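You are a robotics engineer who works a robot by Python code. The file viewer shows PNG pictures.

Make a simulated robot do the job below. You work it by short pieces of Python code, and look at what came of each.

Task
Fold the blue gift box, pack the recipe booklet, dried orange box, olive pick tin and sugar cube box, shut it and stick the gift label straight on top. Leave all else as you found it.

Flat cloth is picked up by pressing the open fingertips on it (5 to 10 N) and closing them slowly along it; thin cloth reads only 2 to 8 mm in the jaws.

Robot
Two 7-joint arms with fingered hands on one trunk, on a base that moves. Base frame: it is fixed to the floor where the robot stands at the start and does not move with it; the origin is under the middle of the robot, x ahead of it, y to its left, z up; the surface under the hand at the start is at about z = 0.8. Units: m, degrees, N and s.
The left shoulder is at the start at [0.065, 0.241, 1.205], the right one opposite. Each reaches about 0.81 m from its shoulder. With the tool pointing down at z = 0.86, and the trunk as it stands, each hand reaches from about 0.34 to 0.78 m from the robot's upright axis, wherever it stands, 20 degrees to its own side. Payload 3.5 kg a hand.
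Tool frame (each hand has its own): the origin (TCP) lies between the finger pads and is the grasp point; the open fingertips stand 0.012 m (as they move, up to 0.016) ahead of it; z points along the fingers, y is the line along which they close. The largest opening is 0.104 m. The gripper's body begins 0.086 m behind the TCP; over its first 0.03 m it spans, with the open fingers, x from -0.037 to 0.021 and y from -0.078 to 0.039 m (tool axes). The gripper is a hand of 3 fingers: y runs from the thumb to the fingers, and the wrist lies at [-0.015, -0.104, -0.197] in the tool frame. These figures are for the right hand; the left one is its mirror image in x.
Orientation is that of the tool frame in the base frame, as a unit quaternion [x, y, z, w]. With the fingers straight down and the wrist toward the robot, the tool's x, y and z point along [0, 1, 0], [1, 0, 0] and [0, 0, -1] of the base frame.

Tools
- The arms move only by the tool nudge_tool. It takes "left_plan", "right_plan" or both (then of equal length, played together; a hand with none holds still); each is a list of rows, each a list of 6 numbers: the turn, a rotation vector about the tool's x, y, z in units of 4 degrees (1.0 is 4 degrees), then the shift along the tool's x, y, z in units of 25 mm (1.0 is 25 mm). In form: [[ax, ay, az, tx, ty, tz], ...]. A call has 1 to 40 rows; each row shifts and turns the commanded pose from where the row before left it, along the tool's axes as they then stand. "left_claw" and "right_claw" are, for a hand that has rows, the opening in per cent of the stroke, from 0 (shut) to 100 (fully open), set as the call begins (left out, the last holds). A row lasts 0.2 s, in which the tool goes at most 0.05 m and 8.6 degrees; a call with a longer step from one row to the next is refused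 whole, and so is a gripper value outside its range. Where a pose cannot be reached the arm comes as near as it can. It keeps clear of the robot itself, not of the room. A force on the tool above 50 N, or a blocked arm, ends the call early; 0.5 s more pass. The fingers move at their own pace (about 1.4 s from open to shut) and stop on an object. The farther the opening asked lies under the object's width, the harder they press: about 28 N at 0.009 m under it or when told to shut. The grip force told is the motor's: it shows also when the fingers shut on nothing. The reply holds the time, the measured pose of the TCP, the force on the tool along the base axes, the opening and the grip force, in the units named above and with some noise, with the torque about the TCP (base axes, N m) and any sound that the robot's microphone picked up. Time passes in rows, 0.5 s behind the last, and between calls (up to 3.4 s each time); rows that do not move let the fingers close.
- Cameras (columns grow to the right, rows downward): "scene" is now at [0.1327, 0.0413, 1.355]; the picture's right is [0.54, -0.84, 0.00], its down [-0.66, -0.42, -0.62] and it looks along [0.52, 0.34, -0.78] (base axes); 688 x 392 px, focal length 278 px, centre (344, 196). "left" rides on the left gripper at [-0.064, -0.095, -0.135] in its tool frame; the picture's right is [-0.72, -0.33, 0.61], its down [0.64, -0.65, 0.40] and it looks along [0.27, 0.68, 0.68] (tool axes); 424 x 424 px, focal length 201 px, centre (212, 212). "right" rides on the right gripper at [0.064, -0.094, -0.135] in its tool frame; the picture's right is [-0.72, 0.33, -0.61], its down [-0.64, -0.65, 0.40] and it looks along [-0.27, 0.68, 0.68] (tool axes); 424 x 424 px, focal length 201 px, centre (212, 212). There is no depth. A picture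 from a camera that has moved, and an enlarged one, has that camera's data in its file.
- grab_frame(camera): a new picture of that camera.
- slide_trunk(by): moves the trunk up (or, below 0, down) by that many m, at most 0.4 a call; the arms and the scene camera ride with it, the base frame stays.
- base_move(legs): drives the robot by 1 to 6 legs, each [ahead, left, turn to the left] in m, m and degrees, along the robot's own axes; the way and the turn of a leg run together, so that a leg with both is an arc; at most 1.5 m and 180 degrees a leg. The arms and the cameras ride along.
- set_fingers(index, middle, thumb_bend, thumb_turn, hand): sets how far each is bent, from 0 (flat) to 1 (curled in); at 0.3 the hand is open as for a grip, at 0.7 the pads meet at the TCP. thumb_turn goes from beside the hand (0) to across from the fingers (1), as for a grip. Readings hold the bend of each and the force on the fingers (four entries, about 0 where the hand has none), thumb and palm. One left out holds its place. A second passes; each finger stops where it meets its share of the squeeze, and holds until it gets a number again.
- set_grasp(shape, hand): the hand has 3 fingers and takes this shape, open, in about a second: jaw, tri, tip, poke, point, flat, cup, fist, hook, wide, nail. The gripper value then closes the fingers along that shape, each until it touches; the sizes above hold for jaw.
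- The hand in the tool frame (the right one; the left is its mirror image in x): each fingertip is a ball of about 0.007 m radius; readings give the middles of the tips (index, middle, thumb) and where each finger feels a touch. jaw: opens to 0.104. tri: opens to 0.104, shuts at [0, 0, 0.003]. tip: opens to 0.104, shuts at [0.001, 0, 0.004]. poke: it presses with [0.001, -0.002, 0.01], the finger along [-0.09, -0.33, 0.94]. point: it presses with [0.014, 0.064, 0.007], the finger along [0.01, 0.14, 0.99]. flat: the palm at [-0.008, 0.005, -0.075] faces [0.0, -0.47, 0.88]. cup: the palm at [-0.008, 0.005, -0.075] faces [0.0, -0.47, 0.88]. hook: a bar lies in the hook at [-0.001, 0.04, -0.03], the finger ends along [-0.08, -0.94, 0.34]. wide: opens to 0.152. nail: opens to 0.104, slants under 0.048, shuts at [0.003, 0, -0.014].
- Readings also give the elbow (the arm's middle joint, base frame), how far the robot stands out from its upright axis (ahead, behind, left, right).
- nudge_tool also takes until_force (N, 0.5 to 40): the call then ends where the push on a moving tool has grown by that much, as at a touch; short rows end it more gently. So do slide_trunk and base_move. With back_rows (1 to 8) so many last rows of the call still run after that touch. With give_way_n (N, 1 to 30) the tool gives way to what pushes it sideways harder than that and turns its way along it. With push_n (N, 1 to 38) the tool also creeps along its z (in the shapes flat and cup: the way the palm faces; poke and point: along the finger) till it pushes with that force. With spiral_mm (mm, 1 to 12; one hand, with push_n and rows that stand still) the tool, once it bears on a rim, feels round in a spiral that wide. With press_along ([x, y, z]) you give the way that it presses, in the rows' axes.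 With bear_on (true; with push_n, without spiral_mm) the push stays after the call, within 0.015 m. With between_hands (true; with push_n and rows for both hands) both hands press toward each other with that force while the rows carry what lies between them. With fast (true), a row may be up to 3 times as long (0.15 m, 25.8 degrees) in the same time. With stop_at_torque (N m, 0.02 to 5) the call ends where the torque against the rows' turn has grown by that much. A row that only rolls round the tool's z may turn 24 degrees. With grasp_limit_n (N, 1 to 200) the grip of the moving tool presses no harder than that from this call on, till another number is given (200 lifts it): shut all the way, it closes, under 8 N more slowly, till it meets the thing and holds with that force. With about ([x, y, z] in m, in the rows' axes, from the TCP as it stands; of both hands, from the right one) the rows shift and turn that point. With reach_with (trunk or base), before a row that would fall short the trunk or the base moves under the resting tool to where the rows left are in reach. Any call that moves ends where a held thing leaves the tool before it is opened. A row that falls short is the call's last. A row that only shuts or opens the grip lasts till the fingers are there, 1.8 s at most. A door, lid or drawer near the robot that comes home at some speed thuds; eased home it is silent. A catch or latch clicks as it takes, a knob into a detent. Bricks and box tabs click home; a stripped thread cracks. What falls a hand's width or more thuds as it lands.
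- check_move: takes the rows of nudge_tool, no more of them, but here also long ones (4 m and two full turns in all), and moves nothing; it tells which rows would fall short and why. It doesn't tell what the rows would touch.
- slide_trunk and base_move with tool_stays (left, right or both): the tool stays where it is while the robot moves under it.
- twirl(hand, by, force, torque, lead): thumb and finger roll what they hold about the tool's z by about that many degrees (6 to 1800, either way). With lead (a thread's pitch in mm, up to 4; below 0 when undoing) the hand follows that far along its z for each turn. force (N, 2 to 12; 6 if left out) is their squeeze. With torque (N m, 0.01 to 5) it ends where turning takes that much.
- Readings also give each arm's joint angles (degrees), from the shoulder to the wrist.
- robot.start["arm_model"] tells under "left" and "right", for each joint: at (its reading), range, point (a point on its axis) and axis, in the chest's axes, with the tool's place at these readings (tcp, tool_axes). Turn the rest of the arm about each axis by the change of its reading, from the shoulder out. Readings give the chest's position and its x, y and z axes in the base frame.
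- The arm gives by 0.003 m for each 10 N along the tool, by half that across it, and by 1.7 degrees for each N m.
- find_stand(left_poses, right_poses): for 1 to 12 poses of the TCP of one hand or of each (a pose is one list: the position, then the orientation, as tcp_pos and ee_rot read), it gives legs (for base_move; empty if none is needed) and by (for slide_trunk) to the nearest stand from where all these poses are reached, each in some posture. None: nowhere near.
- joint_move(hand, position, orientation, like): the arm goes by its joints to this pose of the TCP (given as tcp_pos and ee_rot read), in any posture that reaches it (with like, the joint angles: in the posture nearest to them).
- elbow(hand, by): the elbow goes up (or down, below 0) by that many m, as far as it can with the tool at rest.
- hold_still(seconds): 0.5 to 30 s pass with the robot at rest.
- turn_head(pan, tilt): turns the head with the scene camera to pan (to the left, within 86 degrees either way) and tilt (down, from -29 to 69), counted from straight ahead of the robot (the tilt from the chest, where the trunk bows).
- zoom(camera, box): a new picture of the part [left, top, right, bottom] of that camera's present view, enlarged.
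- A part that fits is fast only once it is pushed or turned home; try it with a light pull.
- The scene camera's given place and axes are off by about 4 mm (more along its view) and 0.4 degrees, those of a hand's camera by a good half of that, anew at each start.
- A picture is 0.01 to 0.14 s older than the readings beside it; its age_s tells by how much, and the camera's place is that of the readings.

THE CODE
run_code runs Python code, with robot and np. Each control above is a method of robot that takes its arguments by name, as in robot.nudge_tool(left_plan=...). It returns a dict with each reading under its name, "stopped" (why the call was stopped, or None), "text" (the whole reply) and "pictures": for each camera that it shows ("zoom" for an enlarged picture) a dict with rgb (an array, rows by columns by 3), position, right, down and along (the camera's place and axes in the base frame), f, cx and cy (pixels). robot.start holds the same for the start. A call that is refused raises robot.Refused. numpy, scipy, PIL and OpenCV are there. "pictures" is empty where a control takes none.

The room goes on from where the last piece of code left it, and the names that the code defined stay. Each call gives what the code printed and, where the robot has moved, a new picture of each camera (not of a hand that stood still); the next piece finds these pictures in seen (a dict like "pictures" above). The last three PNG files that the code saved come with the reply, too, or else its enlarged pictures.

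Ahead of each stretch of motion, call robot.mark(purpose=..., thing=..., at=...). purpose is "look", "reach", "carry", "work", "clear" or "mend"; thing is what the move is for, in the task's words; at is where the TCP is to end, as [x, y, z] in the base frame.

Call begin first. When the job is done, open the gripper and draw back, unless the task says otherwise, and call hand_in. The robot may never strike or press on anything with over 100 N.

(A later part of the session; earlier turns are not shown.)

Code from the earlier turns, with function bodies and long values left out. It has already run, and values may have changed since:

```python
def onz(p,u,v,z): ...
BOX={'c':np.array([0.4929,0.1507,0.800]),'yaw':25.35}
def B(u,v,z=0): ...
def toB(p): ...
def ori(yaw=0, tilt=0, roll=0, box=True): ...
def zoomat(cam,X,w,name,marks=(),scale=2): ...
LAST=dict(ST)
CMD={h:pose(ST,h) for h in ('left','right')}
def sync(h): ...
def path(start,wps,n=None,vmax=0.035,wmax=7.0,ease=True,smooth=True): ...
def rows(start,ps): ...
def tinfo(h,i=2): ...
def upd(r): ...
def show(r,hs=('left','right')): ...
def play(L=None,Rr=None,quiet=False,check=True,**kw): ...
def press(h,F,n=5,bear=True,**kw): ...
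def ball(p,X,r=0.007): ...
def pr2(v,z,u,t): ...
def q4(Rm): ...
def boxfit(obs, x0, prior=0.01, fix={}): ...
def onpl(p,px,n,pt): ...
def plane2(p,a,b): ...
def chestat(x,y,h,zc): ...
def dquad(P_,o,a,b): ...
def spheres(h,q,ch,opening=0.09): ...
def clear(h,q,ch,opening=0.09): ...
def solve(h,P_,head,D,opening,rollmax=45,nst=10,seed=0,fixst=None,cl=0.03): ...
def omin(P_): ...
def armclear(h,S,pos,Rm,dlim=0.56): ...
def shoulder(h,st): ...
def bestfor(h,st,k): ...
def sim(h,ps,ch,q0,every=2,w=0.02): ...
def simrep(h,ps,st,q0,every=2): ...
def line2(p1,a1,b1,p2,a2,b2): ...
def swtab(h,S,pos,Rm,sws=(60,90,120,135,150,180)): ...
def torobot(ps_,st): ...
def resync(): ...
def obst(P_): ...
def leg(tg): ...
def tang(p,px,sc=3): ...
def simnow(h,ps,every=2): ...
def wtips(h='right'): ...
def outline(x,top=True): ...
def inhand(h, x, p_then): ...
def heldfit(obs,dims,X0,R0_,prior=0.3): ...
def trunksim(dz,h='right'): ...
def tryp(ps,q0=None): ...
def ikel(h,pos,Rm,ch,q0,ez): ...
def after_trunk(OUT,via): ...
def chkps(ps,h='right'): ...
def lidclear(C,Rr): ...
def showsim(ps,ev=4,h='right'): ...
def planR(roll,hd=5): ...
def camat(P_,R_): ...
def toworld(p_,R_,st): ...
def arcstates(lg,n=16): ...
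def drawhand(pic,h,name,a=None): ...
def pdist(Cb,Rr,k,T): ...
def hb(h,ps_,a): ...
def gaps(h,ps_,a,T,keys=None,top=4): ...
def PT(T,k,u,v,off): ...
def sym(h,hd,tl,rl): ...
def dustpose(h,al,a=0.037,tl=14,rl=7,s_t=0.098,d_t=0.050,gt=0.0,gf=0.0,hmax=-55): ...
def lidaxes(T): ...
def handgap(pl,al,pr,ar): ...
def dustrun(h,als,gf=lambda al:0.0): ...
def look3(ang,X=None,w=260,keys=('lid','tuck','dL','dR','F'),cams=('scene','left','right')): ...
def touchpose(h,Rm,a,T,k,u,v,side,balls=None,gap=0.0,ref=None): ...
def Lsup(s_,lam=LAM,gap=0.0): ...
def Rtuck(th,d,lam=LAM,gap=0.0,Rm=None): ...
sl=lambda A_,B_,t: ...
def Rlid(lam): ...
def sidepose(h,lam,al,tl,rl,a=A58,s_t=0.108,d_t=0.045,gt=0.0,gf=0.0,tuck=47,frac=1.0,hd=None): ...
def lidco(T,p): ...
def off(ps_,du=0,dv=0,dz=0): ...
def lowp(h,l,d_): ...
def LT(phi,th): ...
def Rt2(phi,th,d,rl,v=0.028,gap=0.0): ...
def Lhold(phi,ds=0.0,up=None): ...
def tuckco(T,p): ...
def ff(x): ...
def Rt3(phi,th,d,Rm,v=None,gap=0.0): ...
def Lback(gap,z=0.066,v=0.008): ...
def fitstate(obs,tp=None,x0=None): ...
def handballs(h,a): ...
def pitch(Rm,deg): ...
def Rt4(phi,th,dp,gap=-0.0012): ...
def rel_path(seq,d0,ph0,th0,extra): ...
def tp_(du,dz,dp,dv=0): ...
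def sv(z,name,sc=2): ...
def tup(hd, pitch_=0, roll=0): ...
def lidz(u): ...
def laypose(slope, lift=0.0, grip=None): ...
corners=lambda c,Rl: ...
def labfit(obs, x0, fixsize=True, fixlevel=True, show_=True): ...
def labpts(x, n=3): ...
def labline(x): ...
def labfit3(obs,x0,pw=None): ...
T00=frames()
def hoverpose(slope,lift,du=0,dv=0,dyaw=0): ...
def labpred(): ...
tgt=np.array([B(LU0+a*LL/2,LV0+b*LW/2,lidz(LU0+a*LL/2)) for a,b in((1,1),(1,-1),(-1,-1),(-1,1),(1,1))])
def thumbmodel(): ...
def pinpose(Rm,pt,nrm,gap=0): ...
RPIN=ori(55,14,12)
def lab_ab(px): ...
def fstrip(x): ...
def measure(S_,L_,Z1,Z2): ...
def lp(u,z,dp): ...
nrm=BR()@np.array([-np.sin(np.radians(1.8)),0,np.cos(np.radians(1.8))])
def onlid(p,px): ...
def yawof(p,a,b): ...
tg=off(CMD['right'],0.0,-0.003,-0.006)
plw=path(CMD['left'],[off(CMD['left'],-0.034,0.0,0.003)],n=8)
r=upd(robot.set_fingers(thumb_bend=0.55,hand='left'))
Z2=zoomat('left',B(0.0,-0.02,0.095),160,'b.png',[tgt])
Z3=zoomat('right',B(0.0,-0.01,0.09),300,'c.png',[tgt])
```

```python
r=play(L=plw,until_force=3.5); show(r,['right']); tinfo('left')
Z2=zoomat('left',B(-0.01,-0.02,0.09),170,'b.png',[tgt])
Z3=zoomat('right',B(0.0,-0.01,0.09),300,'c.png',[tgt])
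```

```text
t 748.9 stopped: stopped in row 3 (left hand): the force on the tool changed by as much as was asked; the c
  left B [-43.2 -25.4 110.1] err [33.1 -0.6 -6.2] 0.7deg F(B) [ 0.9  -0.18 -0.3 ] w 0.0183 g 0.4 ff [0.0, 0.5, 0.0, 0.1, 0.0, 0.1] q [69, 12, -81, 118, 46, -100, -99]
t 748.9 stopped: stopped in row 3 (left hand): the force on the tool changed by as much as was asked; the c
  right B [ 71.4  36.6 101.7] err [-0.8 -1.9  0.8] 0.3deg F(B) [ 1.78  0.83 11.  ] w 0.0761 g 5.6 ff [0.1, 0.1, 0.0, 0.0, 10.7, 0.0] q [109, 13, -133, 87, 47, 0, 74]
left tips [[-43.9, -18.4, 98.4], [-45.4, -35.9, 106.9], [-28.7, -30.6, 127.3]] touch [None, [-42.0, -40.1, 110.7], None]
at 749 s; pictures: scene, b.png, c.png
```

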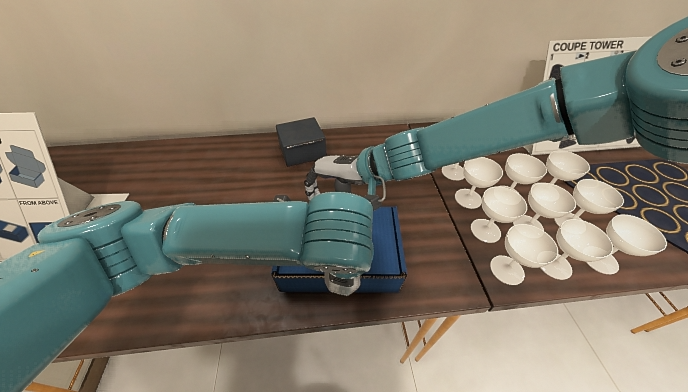

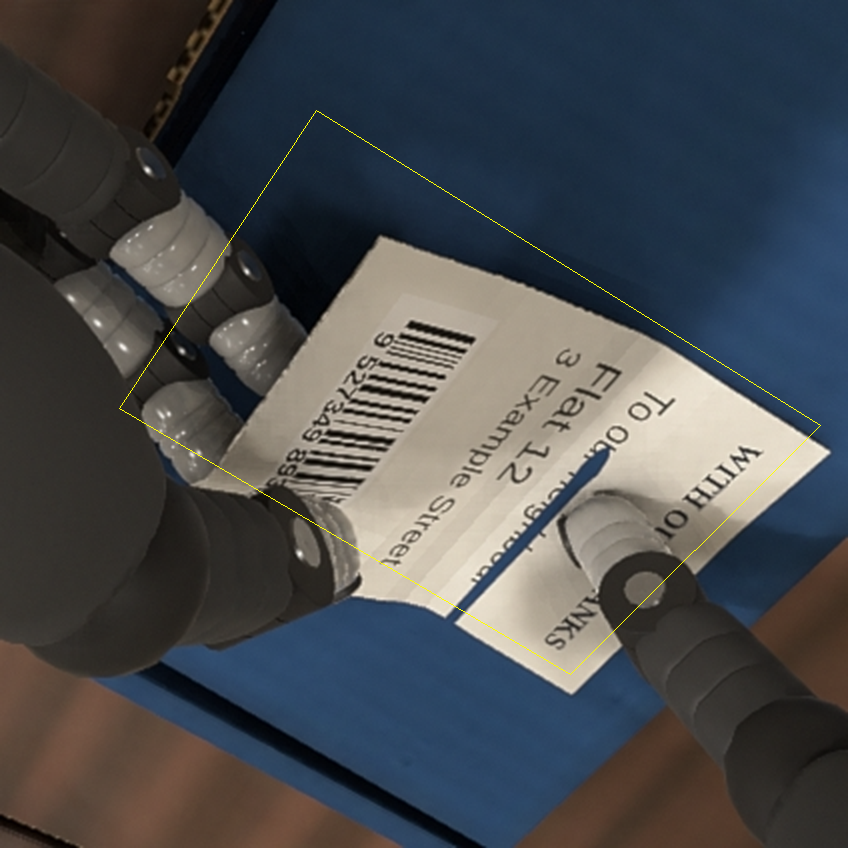

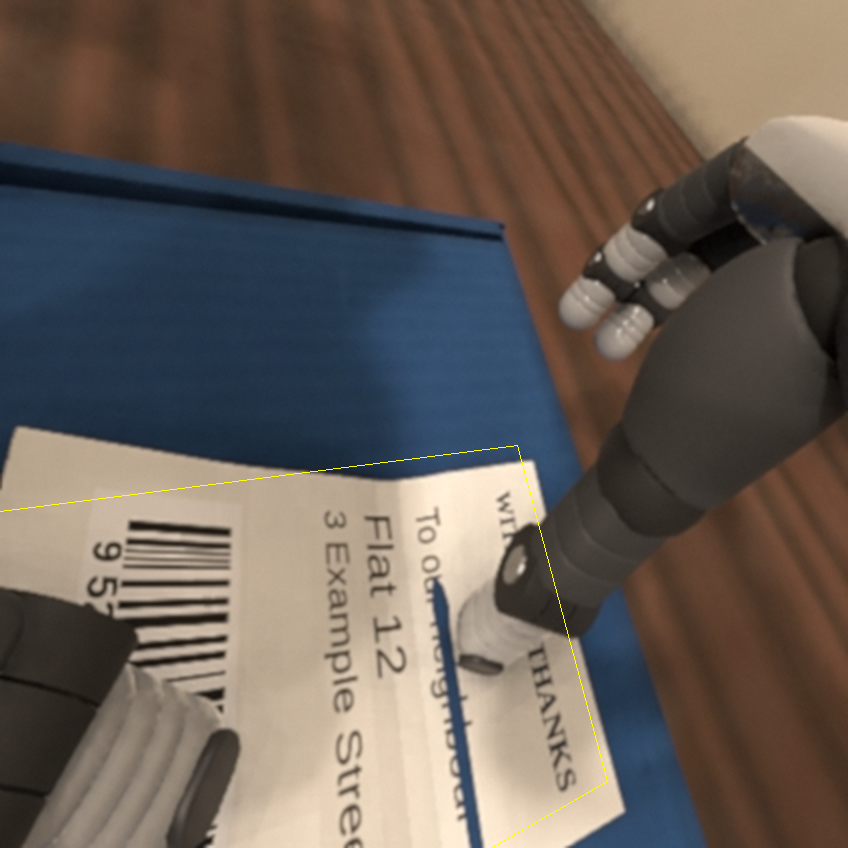

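```python
print({k:v for k,v in LAST.items() if 'press' in k or 'bend' in k}); print(r['text'][:1500])
yawof(Z2,(830,452),(571,694)); yawof(Z2,(848,538),(519,848))
yawof(Z3,(533,461),(624,811)); yawof(Z3,(505,240),(708,848))
Z2b=zoomat('left',B(-0.035,-0.03,0.108),80,'a.png',[])
Z3b=zoomat('right',B(-0.01,-0.03,0.10),200,'c.png',[])
```

```text
{'left_bend': [0.68, 0.71, 0.65, 1.0], 'right_bend': [0.61, 0.6, 0.12, 1.0], 'left_still pressing with': 8, 'right_still pressing with': 11}
time_s: 748.9
left_tcp_pos: [0.4178, -0.138, 0.9101]
left_ee_rot: [-0.536, 0.7, -0.387, 0.271]
left_ft_force: [0.9, -0.2, -0.3]
left_torque: [0.0, 0.04, 0.03]
left_gripper_width: 0.0183
left_gripper_force: 0.4
left_shape: fingers
left_bend: [0.68, 0.71, 0.65, 1.0]
left_finger forces: [0.0, 0.5, 0.0, 0.1, 0.0, 0.1]
left_fingertips: [[-0.007, 0.0109, 0.0043], [0.0106, 0.0026, 0.0025], [0.0018, -0.0228, 0.0033]]
left_touch: [-, [0.0139, -0.0029, 0.0041], -]
left_joint angles: [68.8, 12.5, -81.3, 117.6, 46.0, -99.6, -99.4]
left_elbow: [0.3392, 0.1554, 1.0524]
right_tcp_pos: [0.5336, -0.0782, 0.9017]
right_ee_rot: [0.319, 0.935, 0.14, -0.061]
right_ft_force: [1.8, 0.8, 11.0]
right_still pressing with: 11
right_torque: [-0.68, 0.38, 0.0]
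right_gripper_width: 0.0761
right_gripper_force: 5.6
right_shape: fingers
right_bend: [0.61, 0.6, 0.12, 1.0]
right_finger forces: [0.1, 0.1, 0.0, 0.0, 10.7, 0.0]
right_fingertips: [[0.0059, 0.0201, 0.0036], [-0.0116, 0.0197, 0.0037], [-0.0067, -0.0689, -0.0025]]
right_touch: [-, -, [-0.0111, -0.0773, 0.0009]]
right_joint angles: [109.0, 13.2, -133.2, 87.1, 47.4, 0.4, 74.1]
right_elbow: [0.3626, -0.4099, 1.2324]
left joints allow a turn about the tool's z of: [100.0, -150.0]
trunk travel left (down, up): [-0.289, 0.465]
robot x, y, heading: [0.0018, -0.1165, -0.8]
stands out: [0.585, 0.24, 0.34, 0.362]
chest position: [0.0488, -0.1169, 1.1957]
chest axes: [[0.9907, -0.0112, -0.1356], [0.0113, 0.9999, -0.0002], [0.1356, -0.0014, 0.9908]]
head pan, ti
[61.6 14.8 81.6] [ 59.6 -62.4  81.5] len 77.2 ang -1.49
[77.6  1.8 82.1] [  78.3 -106.4   82.1] len 108.2 ang 0.38
[59.9 13.2 81.5] [ 58.2 -63.9  81.5] len 77.1 ang -1.27
[ 74.9 103.3  82. ] [ 75.7 -76.5  82. ] len 179.8 ang 0.27
at 749 s; pictures: a.png, c.png
```

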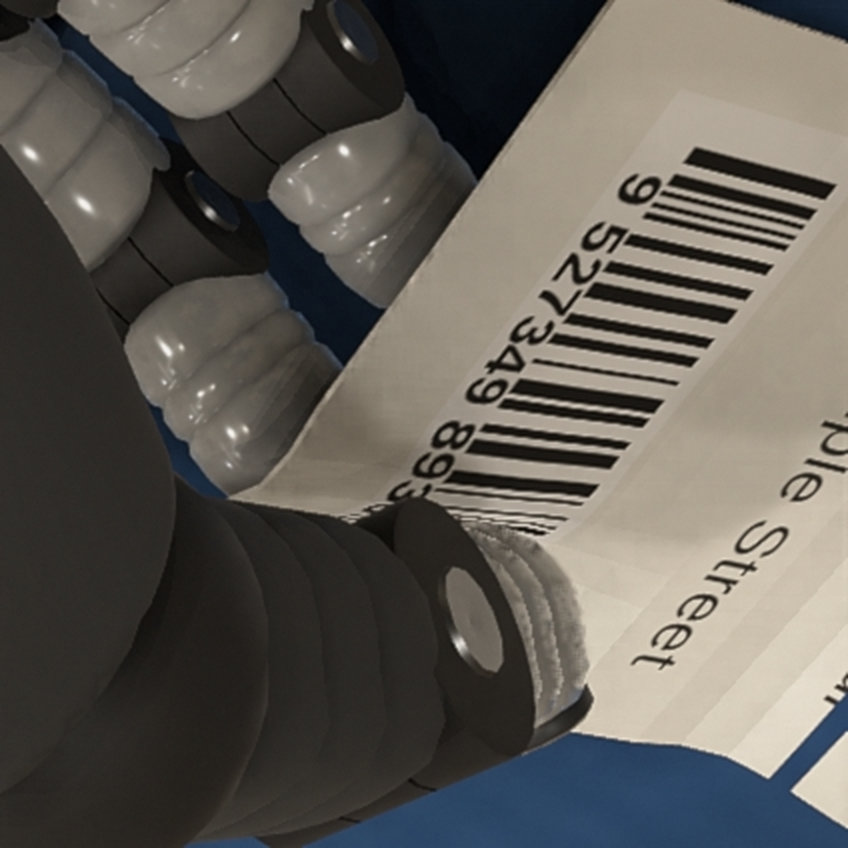

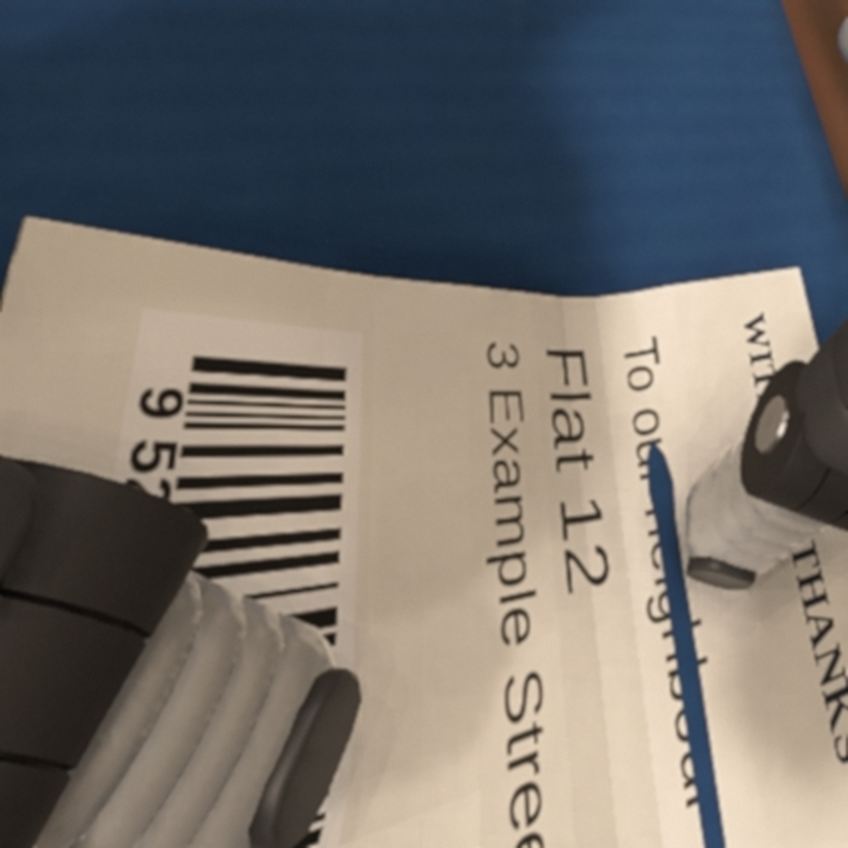

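```python
yawof(Z3,(539,457),(626,808)); yawof(Z3,(533,461),(624,811))
Z3c=zoomat('right',B(0.05,-0.022,0.081),170,'c.png',[])
Z2c=zoomat('left',B(0.045,-0.022,0.081),110,'b.png',[])
print(np.round(toB(Z3c['position'])*1000,1),np.round(toB(Z3['position'])*1000,1))
```

```text
[62.2 14.1 81.6] [ 58.8 -63.7  81.5] len 77.8 ang -2.47
[59.9 13.2 81.5] [ 58.2 -63.9  81.5] len 77.1 ang -1.27
[-31.9 -43.5 223.2] [-31.9 -43.5 223.2]
at 749 s; pictures: c.png, b.png
```

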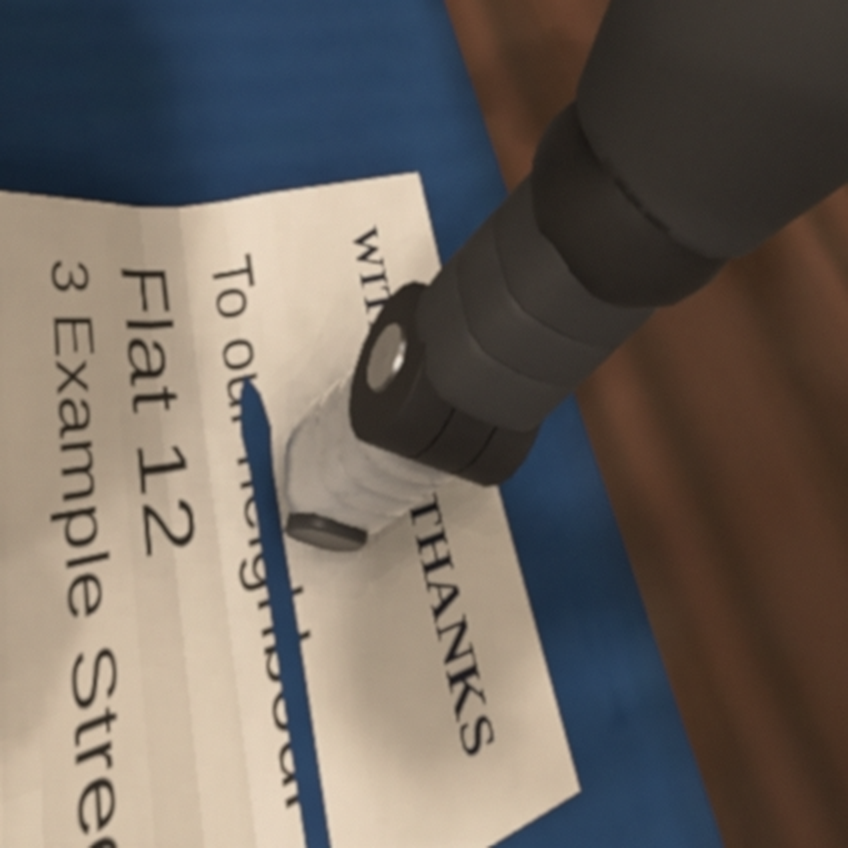

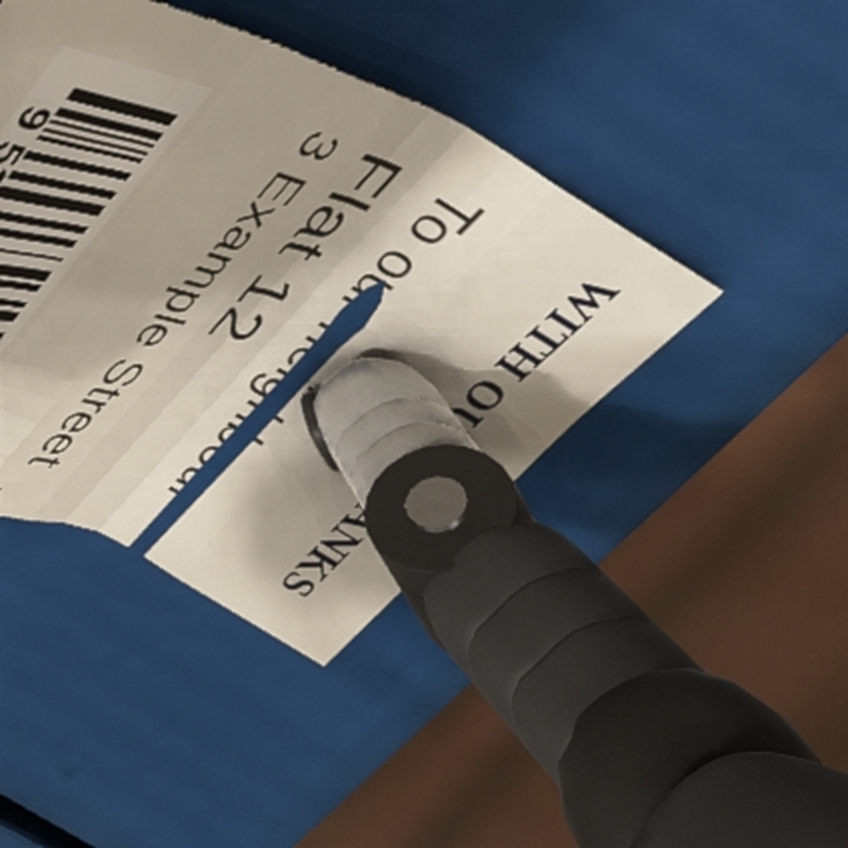

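```python
print(r['stopped']); print(r['text'][1450:])
print(np.round(np.array(rows((plw[0][0]*0+B(-0.0423,-0.0248,0.1133),plw[0][1]),plw))[:,3:]*25,1))
```

```text
stopped in row 3 (left hand): the force on the tool changed by as much as was asked; the commanded pose now lies on the row's line, as far along as the tool got
 -0.0002], [0.1356, -0.0014, 0.9908]]
head pan, tilt: [-0.1, 48.0]
stopped in row 3 (left hand): the force on the tool changed by as much as was asked; the commanded pose now lies on the row's line, as far along as the tool got
[[ 0.6  1.1 -2. ]
 [ 1.1  2.1 -3.7]
 [ 1.3  2.5 -4.3]
 [ 1.3  2.5 -4.3]
 [ 1.3  2.5 -4.3]
 [ 1.3  2.5 -4.3]
 [ 1.1  2.1 -3.7]
 [ 0.6  1.1 -2. ]]
at 749 s; pictures: none, as the robot has not moved
```

```python
ps=path(CMD['left'],[off(CMD['left'],-0.0068,-0.0018,0.0)],n=4); ps+= [ps[-1]]*2
r=play(L=ps,until_force=7); show(r,['right']); tinfo('left'); tinfo('right')
Z2=zoomat('left',B(-0.01,-0.02,0.09),170,'b.png',[tgt])
Z3=zoomat('right',B(0.0,-0.01,0.09),300,'c.png',[tgt])
```

```text
t 750.7 stopped: 
  left B [-50.8 -27.7 110.8] err [-0.8 -0.4  0.7] 0.0deg Fmean(B) [-0.01  0.16  0.18] w 0.0232 g 0.1 ff [0.0, 0.0, 0.0, 0.0, 0.0, 0.0] q [69, 12, -82, 118, 46, -100, -98]
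t 750.7 stopped: 
  right B [ 71.3  36.7 101.3] err [-0.9 -1.8  0.4] 0.2deg Fmean(B) [0.73 0.32 9.86] w 0.0767 g 5.4 ff [0.0, 0.1, 0.0, 0.1, 11.0, 0.1] q [109, 13, -133, 87, 47, 0, 74]
left tips [[-51.5, -20.7, 99.1], [-55.3, -37.7, 101.9], [-35.3, -34.7, 131.9]] touch None
right tips [[78.5, 56.5, 103.6], [92.3, 46.4, 99.8], [32.0, -22.1, 87.0]] touch [None, None, [33.5, -28.0, 81.0]]
at 751 s; pictures: scene, left, b.png, c.png
```

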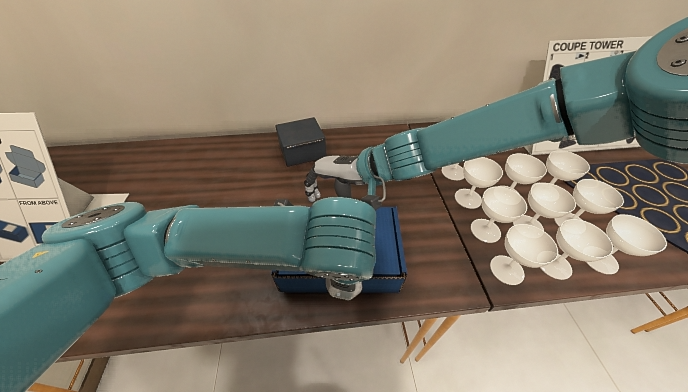

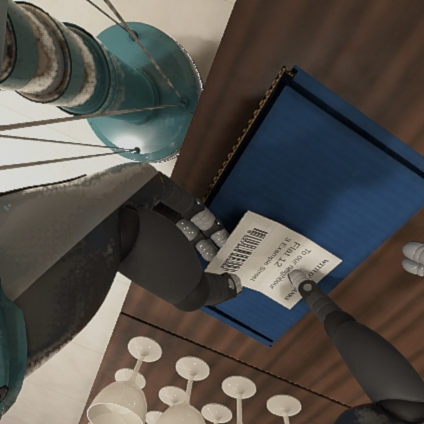

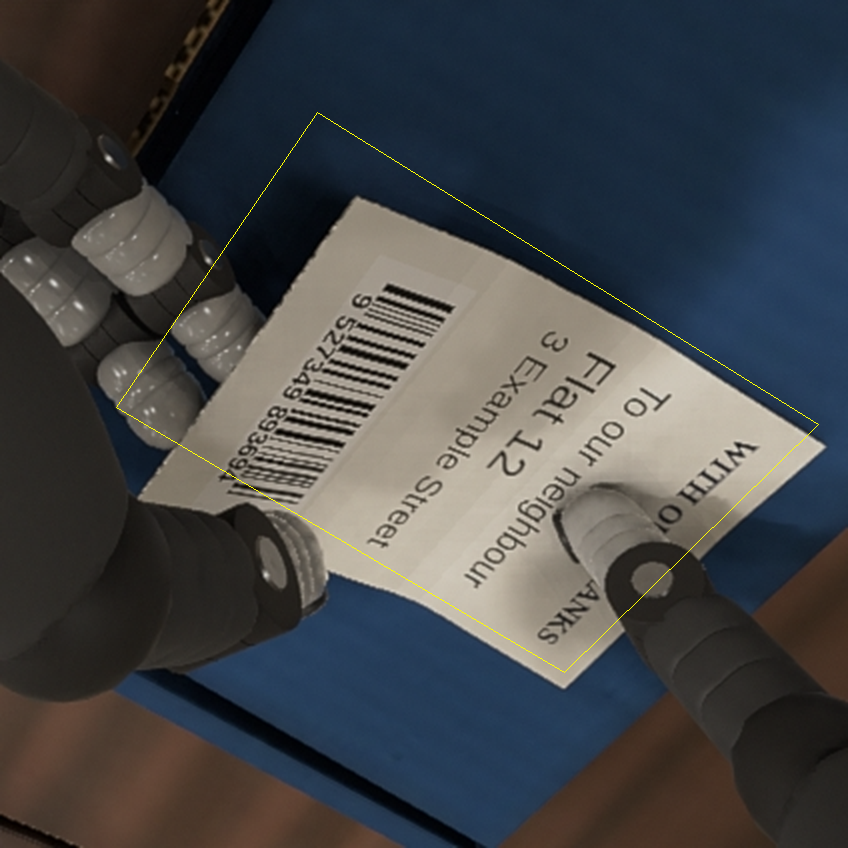

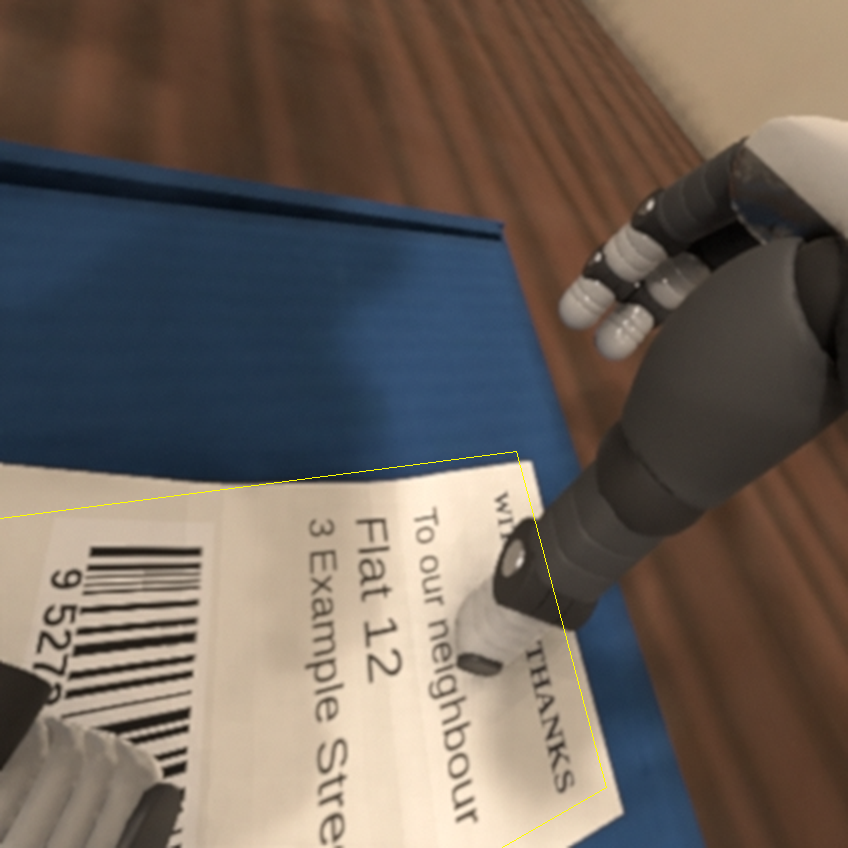

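```python
ps=path(CMD['left'],[off(CMD['left'],-0.022,0.0,0.001)],n=5)
robot.mark(purpose='clear',thing='gift label',at=[float(x) for x in ps[-1][0]])
print([float(gaps('left',p,0.0,T00,top=1)[0][0]) for p in ps])
r=play(L=ps,until_force=6); show(r,['right']); tinfo('left'); tinfo('right')
Z2=zoomat('left',B(-0.005,-0.02,0.085),170,'b.png',[tgt])
Z3=zoomat('right',B(0.0,-0.01,0.09),300,'c.png',[tgt])
```

```text
[13.4, 13.7, 13.6, 14.3, 15.0]
t 752.2 stopped: 
  left B [-72.9 -27.5 111.2] err [-0.9 -0.3  0.1] 0.0deg F(B) [-0.09 -0.5  -0.1 ] w 0.0238 g 0.1 ff [0.0, 0.1, 0.0, 0.0, 0.0, 0.0] q [71, 11, -85, 122, 47, -101, -92]
t 752.2 stopped: 
  right B [ 71.5  36.8 101.3] err [-0.7 -1.7  0.4] 0.2deg F(B) [ 2.35  2.65 11.3 ] w 0.0766 g 5.2 ff [0.0, 0.1, 0.1, 0.0, 11.1, 0.0] q [109, 13, -133, 87, 47, 0, 74]
left tips [[-73.6, -20.5, 99.5], [-76.9, -37.8, 102.7], [-56.3, -34.4, 133.2]] touch None
right tips [[78.7, 56.6, 103.6], [92.5, 46.5, 99.8], [33.0, -22.7, 88.2]] touch [None, None, [33.7, -28.3, 82.2]]
at 752 s; pictures: scene, left, b.png, c.png
```

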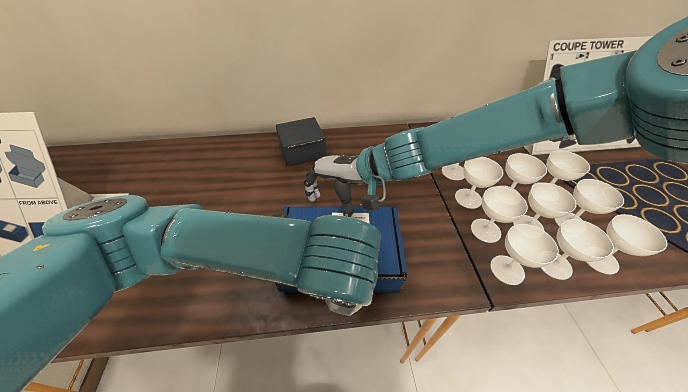

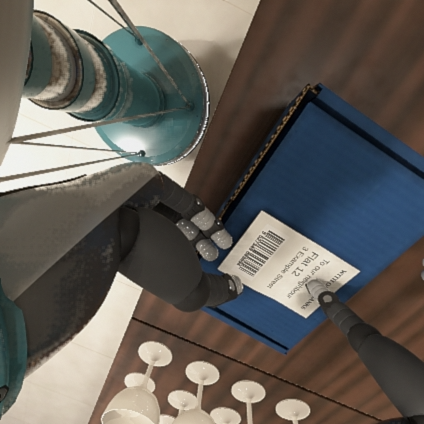

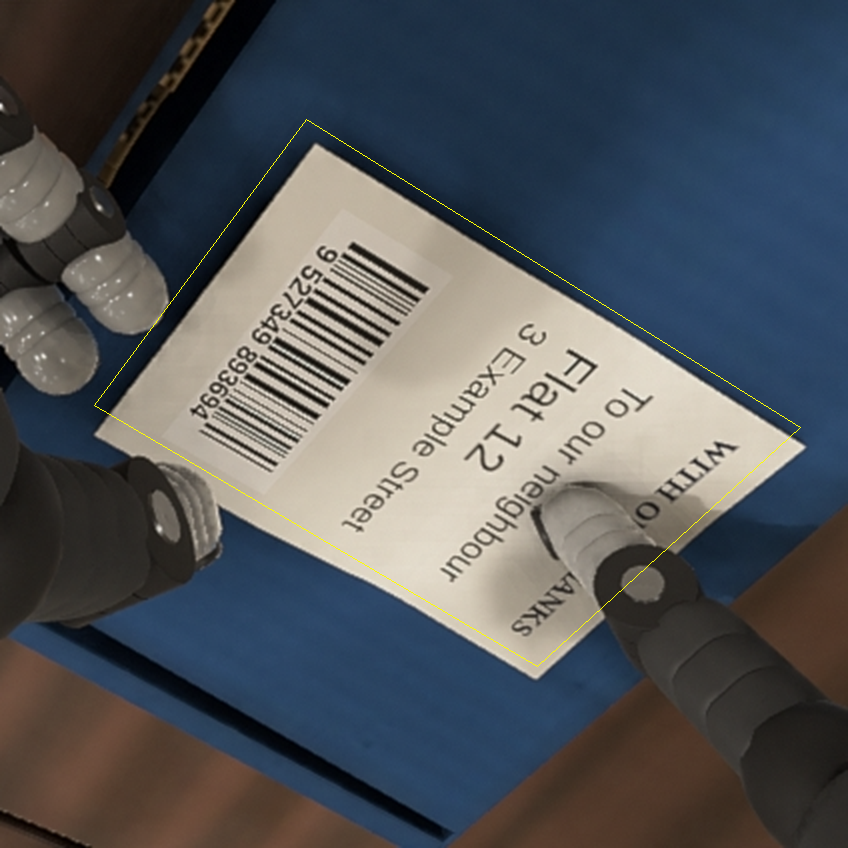

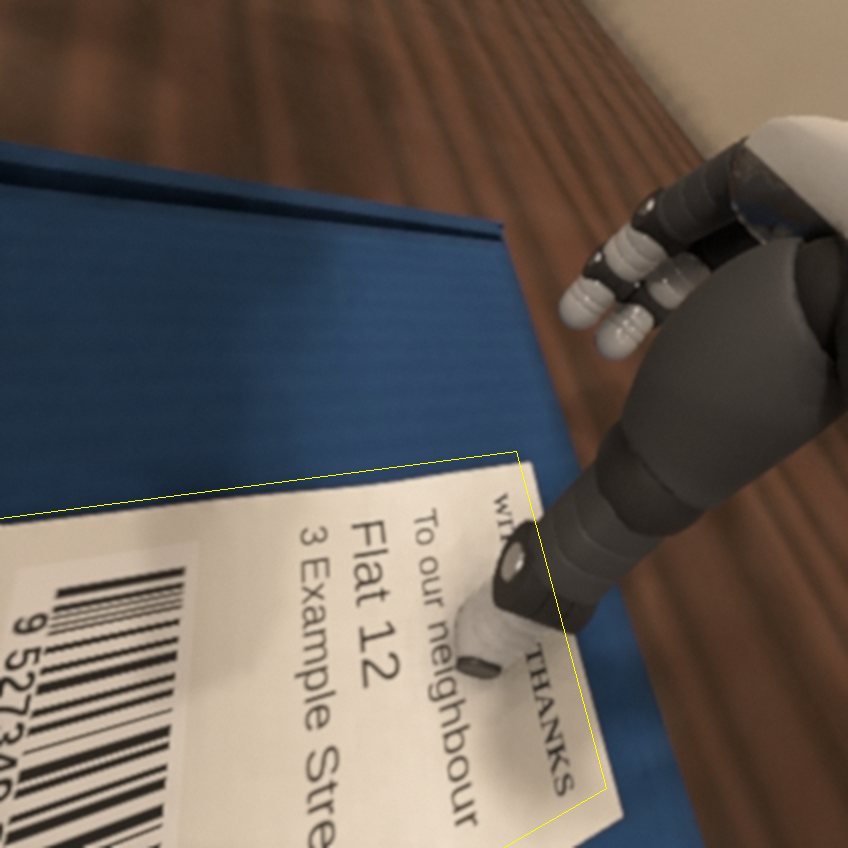

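```python
yawof(Z2,(806,448),(536,680)); yawof(Z2,(848,505),(455,833)); yawof(Z2,(806,448),(315,144)); yawof(Z2,(536,680),(94,434)); yawof(Z2,(315,144),(94,434)); yawof(Z2,(448,835),(75,625))
R1=CMD['left'][1]; R2=ori(-85,0,25)
W=[(B(-0.078,-0.015,0.135),sl(R1,R2,0.05)),(B(-0.055,0.06,0.155),sl(R1,R2,0.35)),(B(-0.01,0.14,0.17),sl(R1,R2,0.7)),(B(0.03,0.22,0.18),R2)]
pla=path(CMD['left'],W)
print(len(pla),chkps(pla,'left')); showsim(pla,3,'left')
print([round(handgap(a,0.03,CMD['right'],0.02)*1000) for a in pla])
print([float(gaps('left',p,0.03,T00,top=1)[0][0]) for p in pla])
```

```text
[60.4 15.3 81.5] [ 58.4 -61.4  81.5] len 76.7 ang -1.49
[75.9 10.  82. ] [  74.  -109.6   82. ] len 119.6 ang -0.89
[60.4 15.3 81.5] [-55.   15.1  77.9] len 115.4 ang 0.12
[ 58.4 -61.4  81.5] [-55.6 -64.4  77.9] len 114.0 ang 1.50
[-55.   15.1  77.9] [-55.6 -64.4  77.9] len 79.4 ang -0.40
[  73.2 -111.1   81.9] [ -31.9 -111.8   78.6] len 105.1 ang 0.38
19 every row is in reach
    [ 0.39 -0.13  0.93] [ 78  13 -88 124  53 -97 -85] [0.35 0.16 1.09] [ 0.28 -0.11  1.12] 0 41 fing
    [ 0.39 -0.09  0.95] [ 87  23 -90 130  62 -85 -70] [0.36 0.21 1.14] [ 0.3  -0.06  1.15] 0 58 fing
    [ 0.41 -0.05  0.96] [ 88  36 -88 132  66 -76 -63] [0.33 0.27 1.15] [ 0.33 -0.01  1.16] 0 62 fing
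    [ 0.43 -0.01  0.96] [ 86  46 -83 130  71 -68 -58] [0.3  0.32 1.15] [0.36 0.05 1.17] 0 75 fing
    [0.45 0.03 0.97] [ 83  55 -78 126  77 -61 -55] [0.26 0.35 1.15] [0.38 0.1  1.17] 0 90 fing
    [0.48 0.07 0.98] [ 80  63 -74 121  85 -55 -52] [0.23 0.38 1.15] [0.41 0.16 1.17] 0 110 fing
    [0.5  0.11 0.98] [ 78  68 -71 116  92 -50 -50] [0.21 0.39 1.15] [0.42 0.21 1.17] 0 134 fing
worst (np.float64(0.041), 'fing', 0)
[36, 34, 40, 51, 64, 79, 90, 90, 87, 86, 87, 91, 96, 96, 99, 103, 109, 117, 123]
[11.2, 23.6, 29.2, 33.2, 36.6, 39.4, 42.7, 46.3, 49.9, 53.4, 56.2, 58.0, 61.4, 65.8, 72.3, 80.6, 90.7, 100.4, 105.8]
at 752 s; pictures: scene
```

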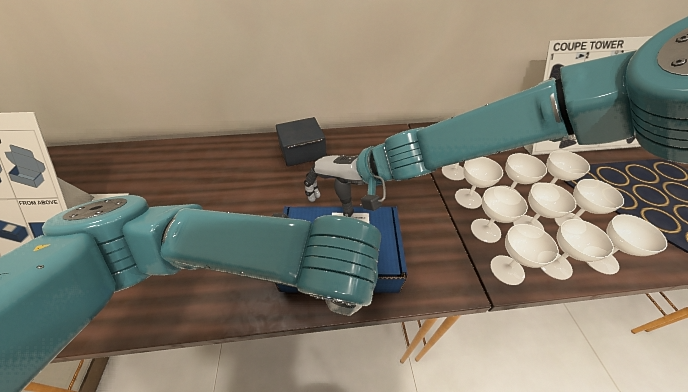

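```python
robot.mark(purpose='clear',thing='gift label',at=[float(x) for x in pla[-1][0]])
r=play(L=pla); show(r,['right']); tinfo('right')
Z1=zoomat('scene',B(0.0,-0.015,0.08),150,'a.png',[tgt])
```

```text
t 756.3 stopped: 
  left B [ 29.3 220.2 180.4] err [-0.7  0.2  0.4] 0.3deg F(B) [-0.21  0.7  -0.7 ] w 0.0238 g 0.0 ff [0.1, 0.0, 0.1, 0.0, 0.0, 0.1] q [49, 58, -34, 116, 83, -68, -51]
t 756.3 stopped: 
  right B [ 71.4  36.8 101.3] err [-0.8 -1.7  0.4] 0.2deg F(B) [ 2.37  1.55 10.7 ] w 0.0767 g 4.8 ff [0.0, 0.0, 0.1, 0.1, 10.7, 0.1] q [109, 13, -133, 87, 48, 0, 74]
right tips [[78.6, 56.6, 103.6], [92.4, 46.5, 99.8], [32.9, -22.7, 88.2]] touch [None, None, [33.3, -27.9, 82.0]]
at 756 s; pictures: scene, left, a.png
```

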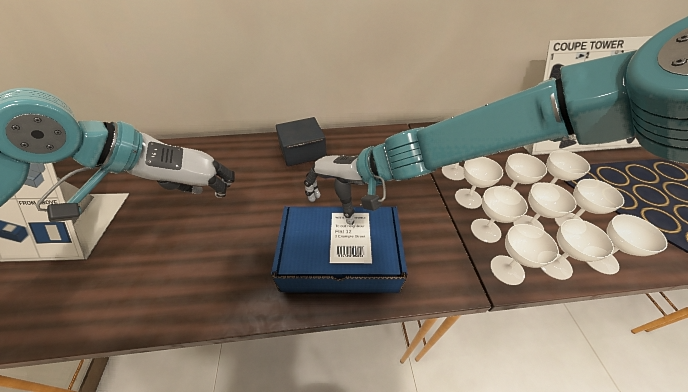

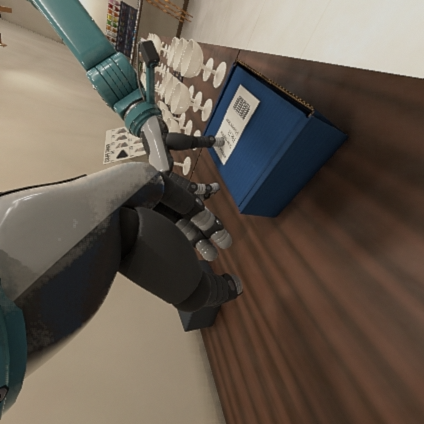

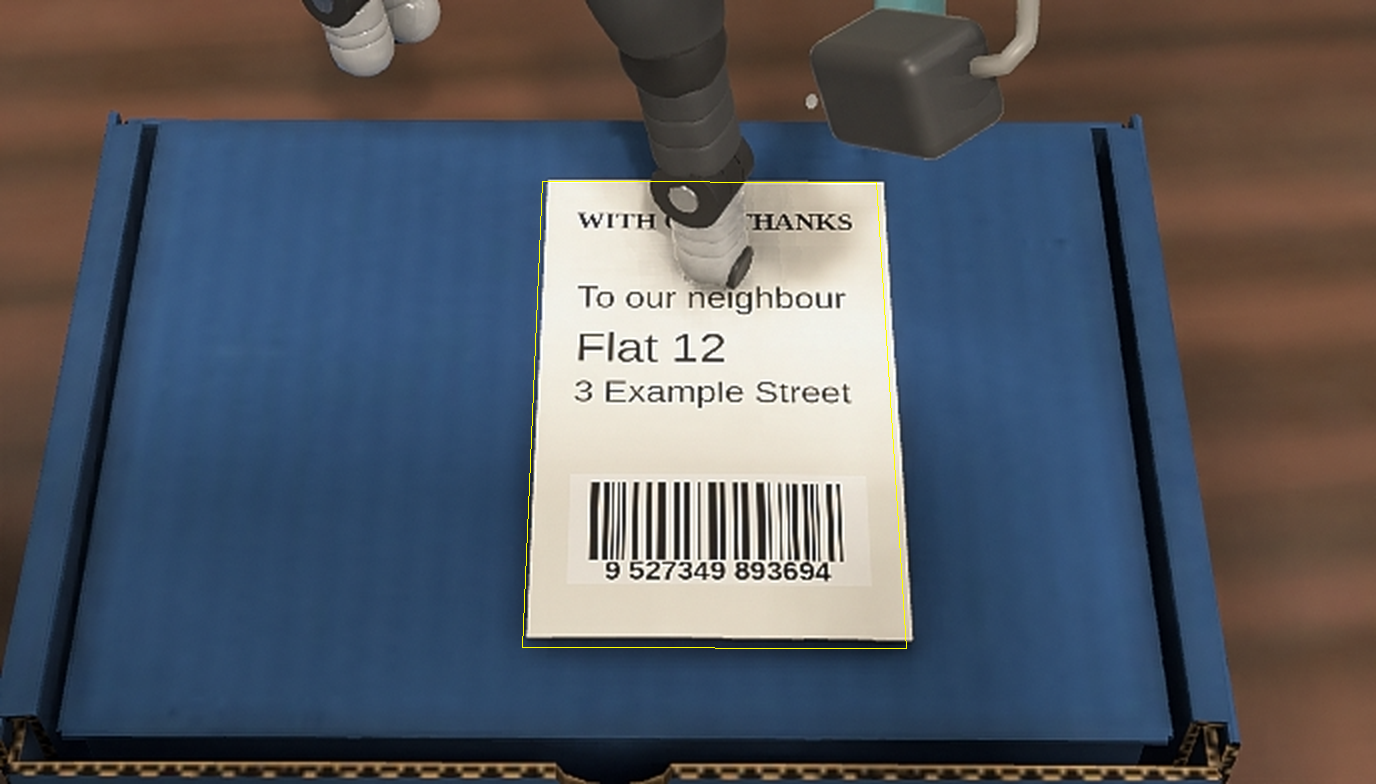

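```python
print(np.round(onlid(Z1,(728,289))*1000,1))
LC=np.array([0.001,-0.0225])
def dabpose(u,v,gap): return pinpose(RPIN,B(u,v,lidz(u)),nrm,gap=gap)
sync('right'); cur=CMD['right']; print(np.round(toB(cur[0])*1000,1))
p0=dabpose(0.0333,-0.0279,0); print(np.round(toB(p0[0])*1000,1))
# offset between the model's nail point and the felt touch
tg=dabpose(LC[0],LC[1],0.0)
ps=path(cur,[off(cur,-0.002,0,0.012),off(tg,0.004,0,0.015),off(tg,0,0,0.009)],n=6)
print(chkps(ps)); print([[(float(a),c) for a,b,c,d in gaps('right',p,0.02,T00,keys=['lid'],top=1)] for p in ps])
print(gaps('right',dabpose(-0.037,0.003,0),0.02,T00,keys=['lid'],top=8))
```

```text
[ 26.8 -23.9  80.5]
[ 71.4  36.8 101.3]
contact by nail0 [19.5 21.4 20. ]
[ 72.3  35.1 103.3]
contact by nail0 [19.5 21.4 20. ]
every row is in reach
[[(2.7, 'tn0')], [(9.3, 'tn0')], [(11.4, 'tn0')], [(12.5, 'tn0')], [(11.3, 'tn0')], [(6.6, 'tn0')]]
contact by nail0 [19.5 21.4 20. ]
[(np.float64(-1.6), 'lid', 't0', 'out')]
at 756 s; pictures: scene
```

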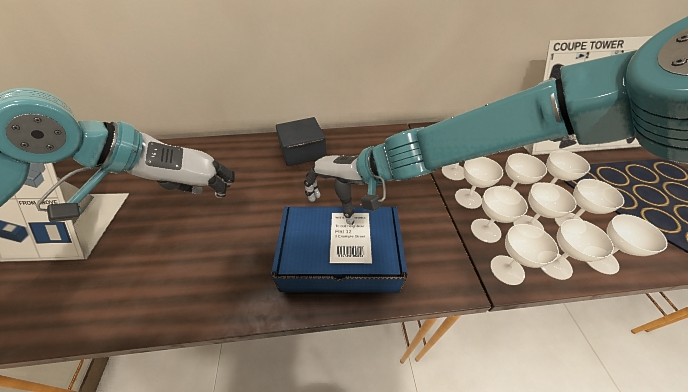

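```python
LC=np.array([0.0025,-0.024])
tg=dabpose(LC[0],LC[1],0.0)
ps=path(cur,[off(cur,-0.002,0,0.012),off(tg,0.004,0,0.014),off(tg,0,0,0.008)],n=6)
robot.mark(purpose='work',thing='gift label',at=[float(x) for x in tg[0]])
r=play(Rr=ps); tinfo('right')
r=press('right',10,n=5,bear=False)
Z1=zoomat('scene',B(0.0,-0.015,0.08),150,'a.png',[tgt])
```

```text
contact by nail0 [19.5 21.4 20. ]
t 758.0 stopped: 
  right B [ 42.8  39.1 104.6] err [ 1.3  0.1 -5.8] 0.6deg F(B) [ 0.09  0.3  -1.4 ] w 0.0764 g 0.0 ff [0.1, 0.0, 0.0, 0.1, 0.1, 0.0] q [104, 20, -124, 96, 42, -9, 71]
right tips [[49.9, 59.0, 107.4], [63.8, 49.0, 103.5], [4.9, -20.3, 90.0]] touch None
t 759.1 stopped: 
  right B [ 43.3  39.4 101.4] err [0. 0. 0.] 0.0deg Fmean(B) [0.92 0.96 7.35] w 0.0769 g 4.8 ff [0.0, 0.0, 0.1, 0.0, 9.9, 0.0] q [104, 20, -124, 96, 43, -9, 71]
right tips [[50.4, 59.3, 104.0], [64.3, 49.3, 100.2], [5.4, -20.2, 87.4]] touch [None, None, [4.9, -25.3, 80.2]]
at 759 s; pictures: scene, right, a.png
```

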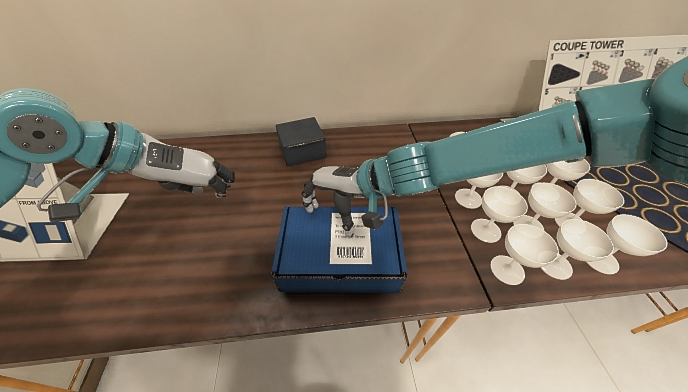

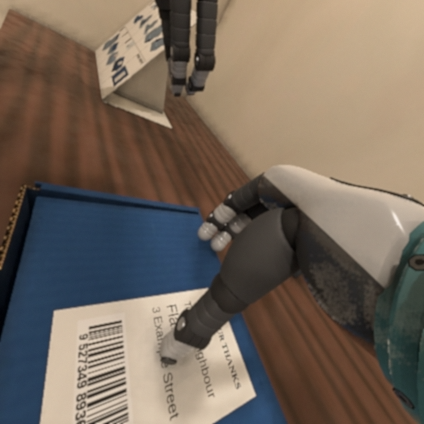

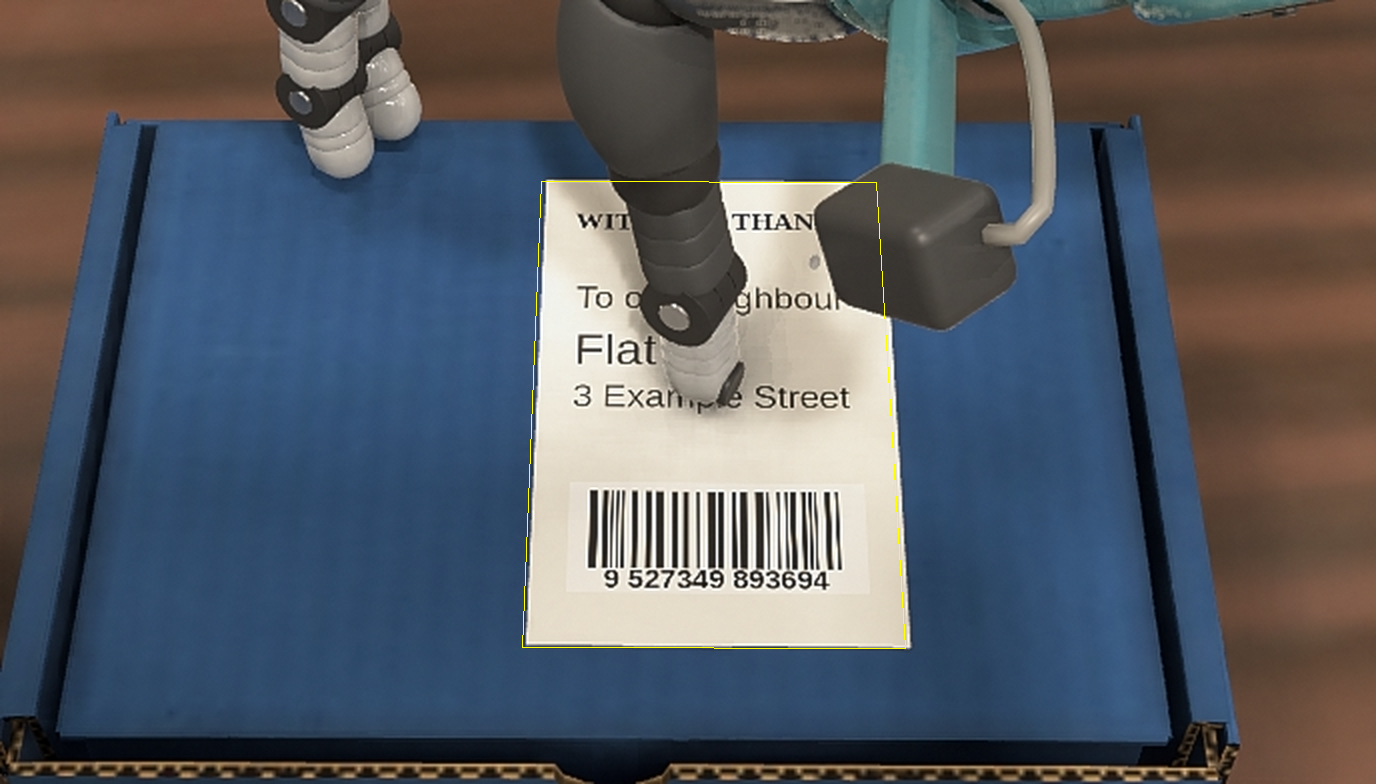

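```python
import io,contextlib
def dab(du,dv,F=10):
    with contextlib.redirect_stdout(io.StringIO()): tg=dabpose(LC[0]+du,LC[1]+dv,0.0)
    cur=CMD['right']; d=toB(tg[0])-toB(cur[0]); d[2]=0; d=d/np.linalg.norm(d)
    ps=path(cur,[off(cur,0.002*d[0],0.002*d[1],0.012),off(tg,-0.004*d[0],-0.004*d[1],0.013),off(tg,0,0,0.007)],n=5)
    robot.mark(purpose='work',thing='gift label',at=[float(x) for x in tg[0]])
    r=play(Rr=ps,quiet=True); f0=r['right_finger forces']
    with contextlib.redirect_stdout(io.StringIO()): r=press('right',F,n=5,bear=False)
    print('t',r['time_s'],r['stopped'],'before',f0,'ff',r['right_finger forces'],'F',r['right_ft_force'],[l for l in r['text'].split('\n') if 'sound' in l.lower()]); tinfo('right')
    return r
for du,dv in((-0.0395,0),(-0.0395,0.0255),(0,0.0255),(0.0384,0.0255)): r=dab(du,dv)
Z1=zoomat('scene',B(0.0,-0.015,0.08),150,'a.png',[tgt])
```

```text
t 761.6 None before [0.1, 0.0, 0.0, 0.0, 0.1, 0.0] ff [0.0, 0.0, 0.0, 0.0, 9.3, 0.0] F [0.5, 1.3, 9.1] []
right tips [[9.1, 59.0, 101.9], [22.9, 49.0, 98.0], [-37.1, -19.9, 85.2]] touch [None, None, [-36.9, -26.0, 78.2]]
t 764.1 None before [0.1, 0.0, 0.0, 0.0, 0.0, 0.0] ff [0.0, 0.0, 0.1, 0.0, 9.2, 0.1] F [1.9, 0.9, 8.8] []
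right tips [[8.0, 84.8, 102.4], [21.7, 74.7, 98.5], [-38.1, 6.5, 85.8]] touch [None, None, [-37.5, -0.2, 79.2]]
t 766.7 None before [0.0, 0.0, 0.0, 0.0, 0.0, 0.0] ff [0.0, 0.0, 0.1, 0.1, 9.5, 0.0] F [1.2, 1.6, 10.5] []
right tips [[49.8, 83.5, 103.8], [63.6, 73.4, 100.0], [5.1, 4.9, 86.4]] touch [None, None, [4.1, -2.6, 81.4]]
t 769.3 None before [0.0, 0.1, 0.0, 0.0, 0.0, 0.0] ff [0.1, 0.0, 0.1, 0.1, 9.5, 0.0] F [1.8, 2.3, 9.9] []
right tips [[88.1, 84.0, 104.5], [101.9, 73.8, 100.7], [42.9, 5.7, 87.1]] touch [None, None, [42.3, -1.2, 81.3]]
at 769 s; pictures: scene, right, a.png
```

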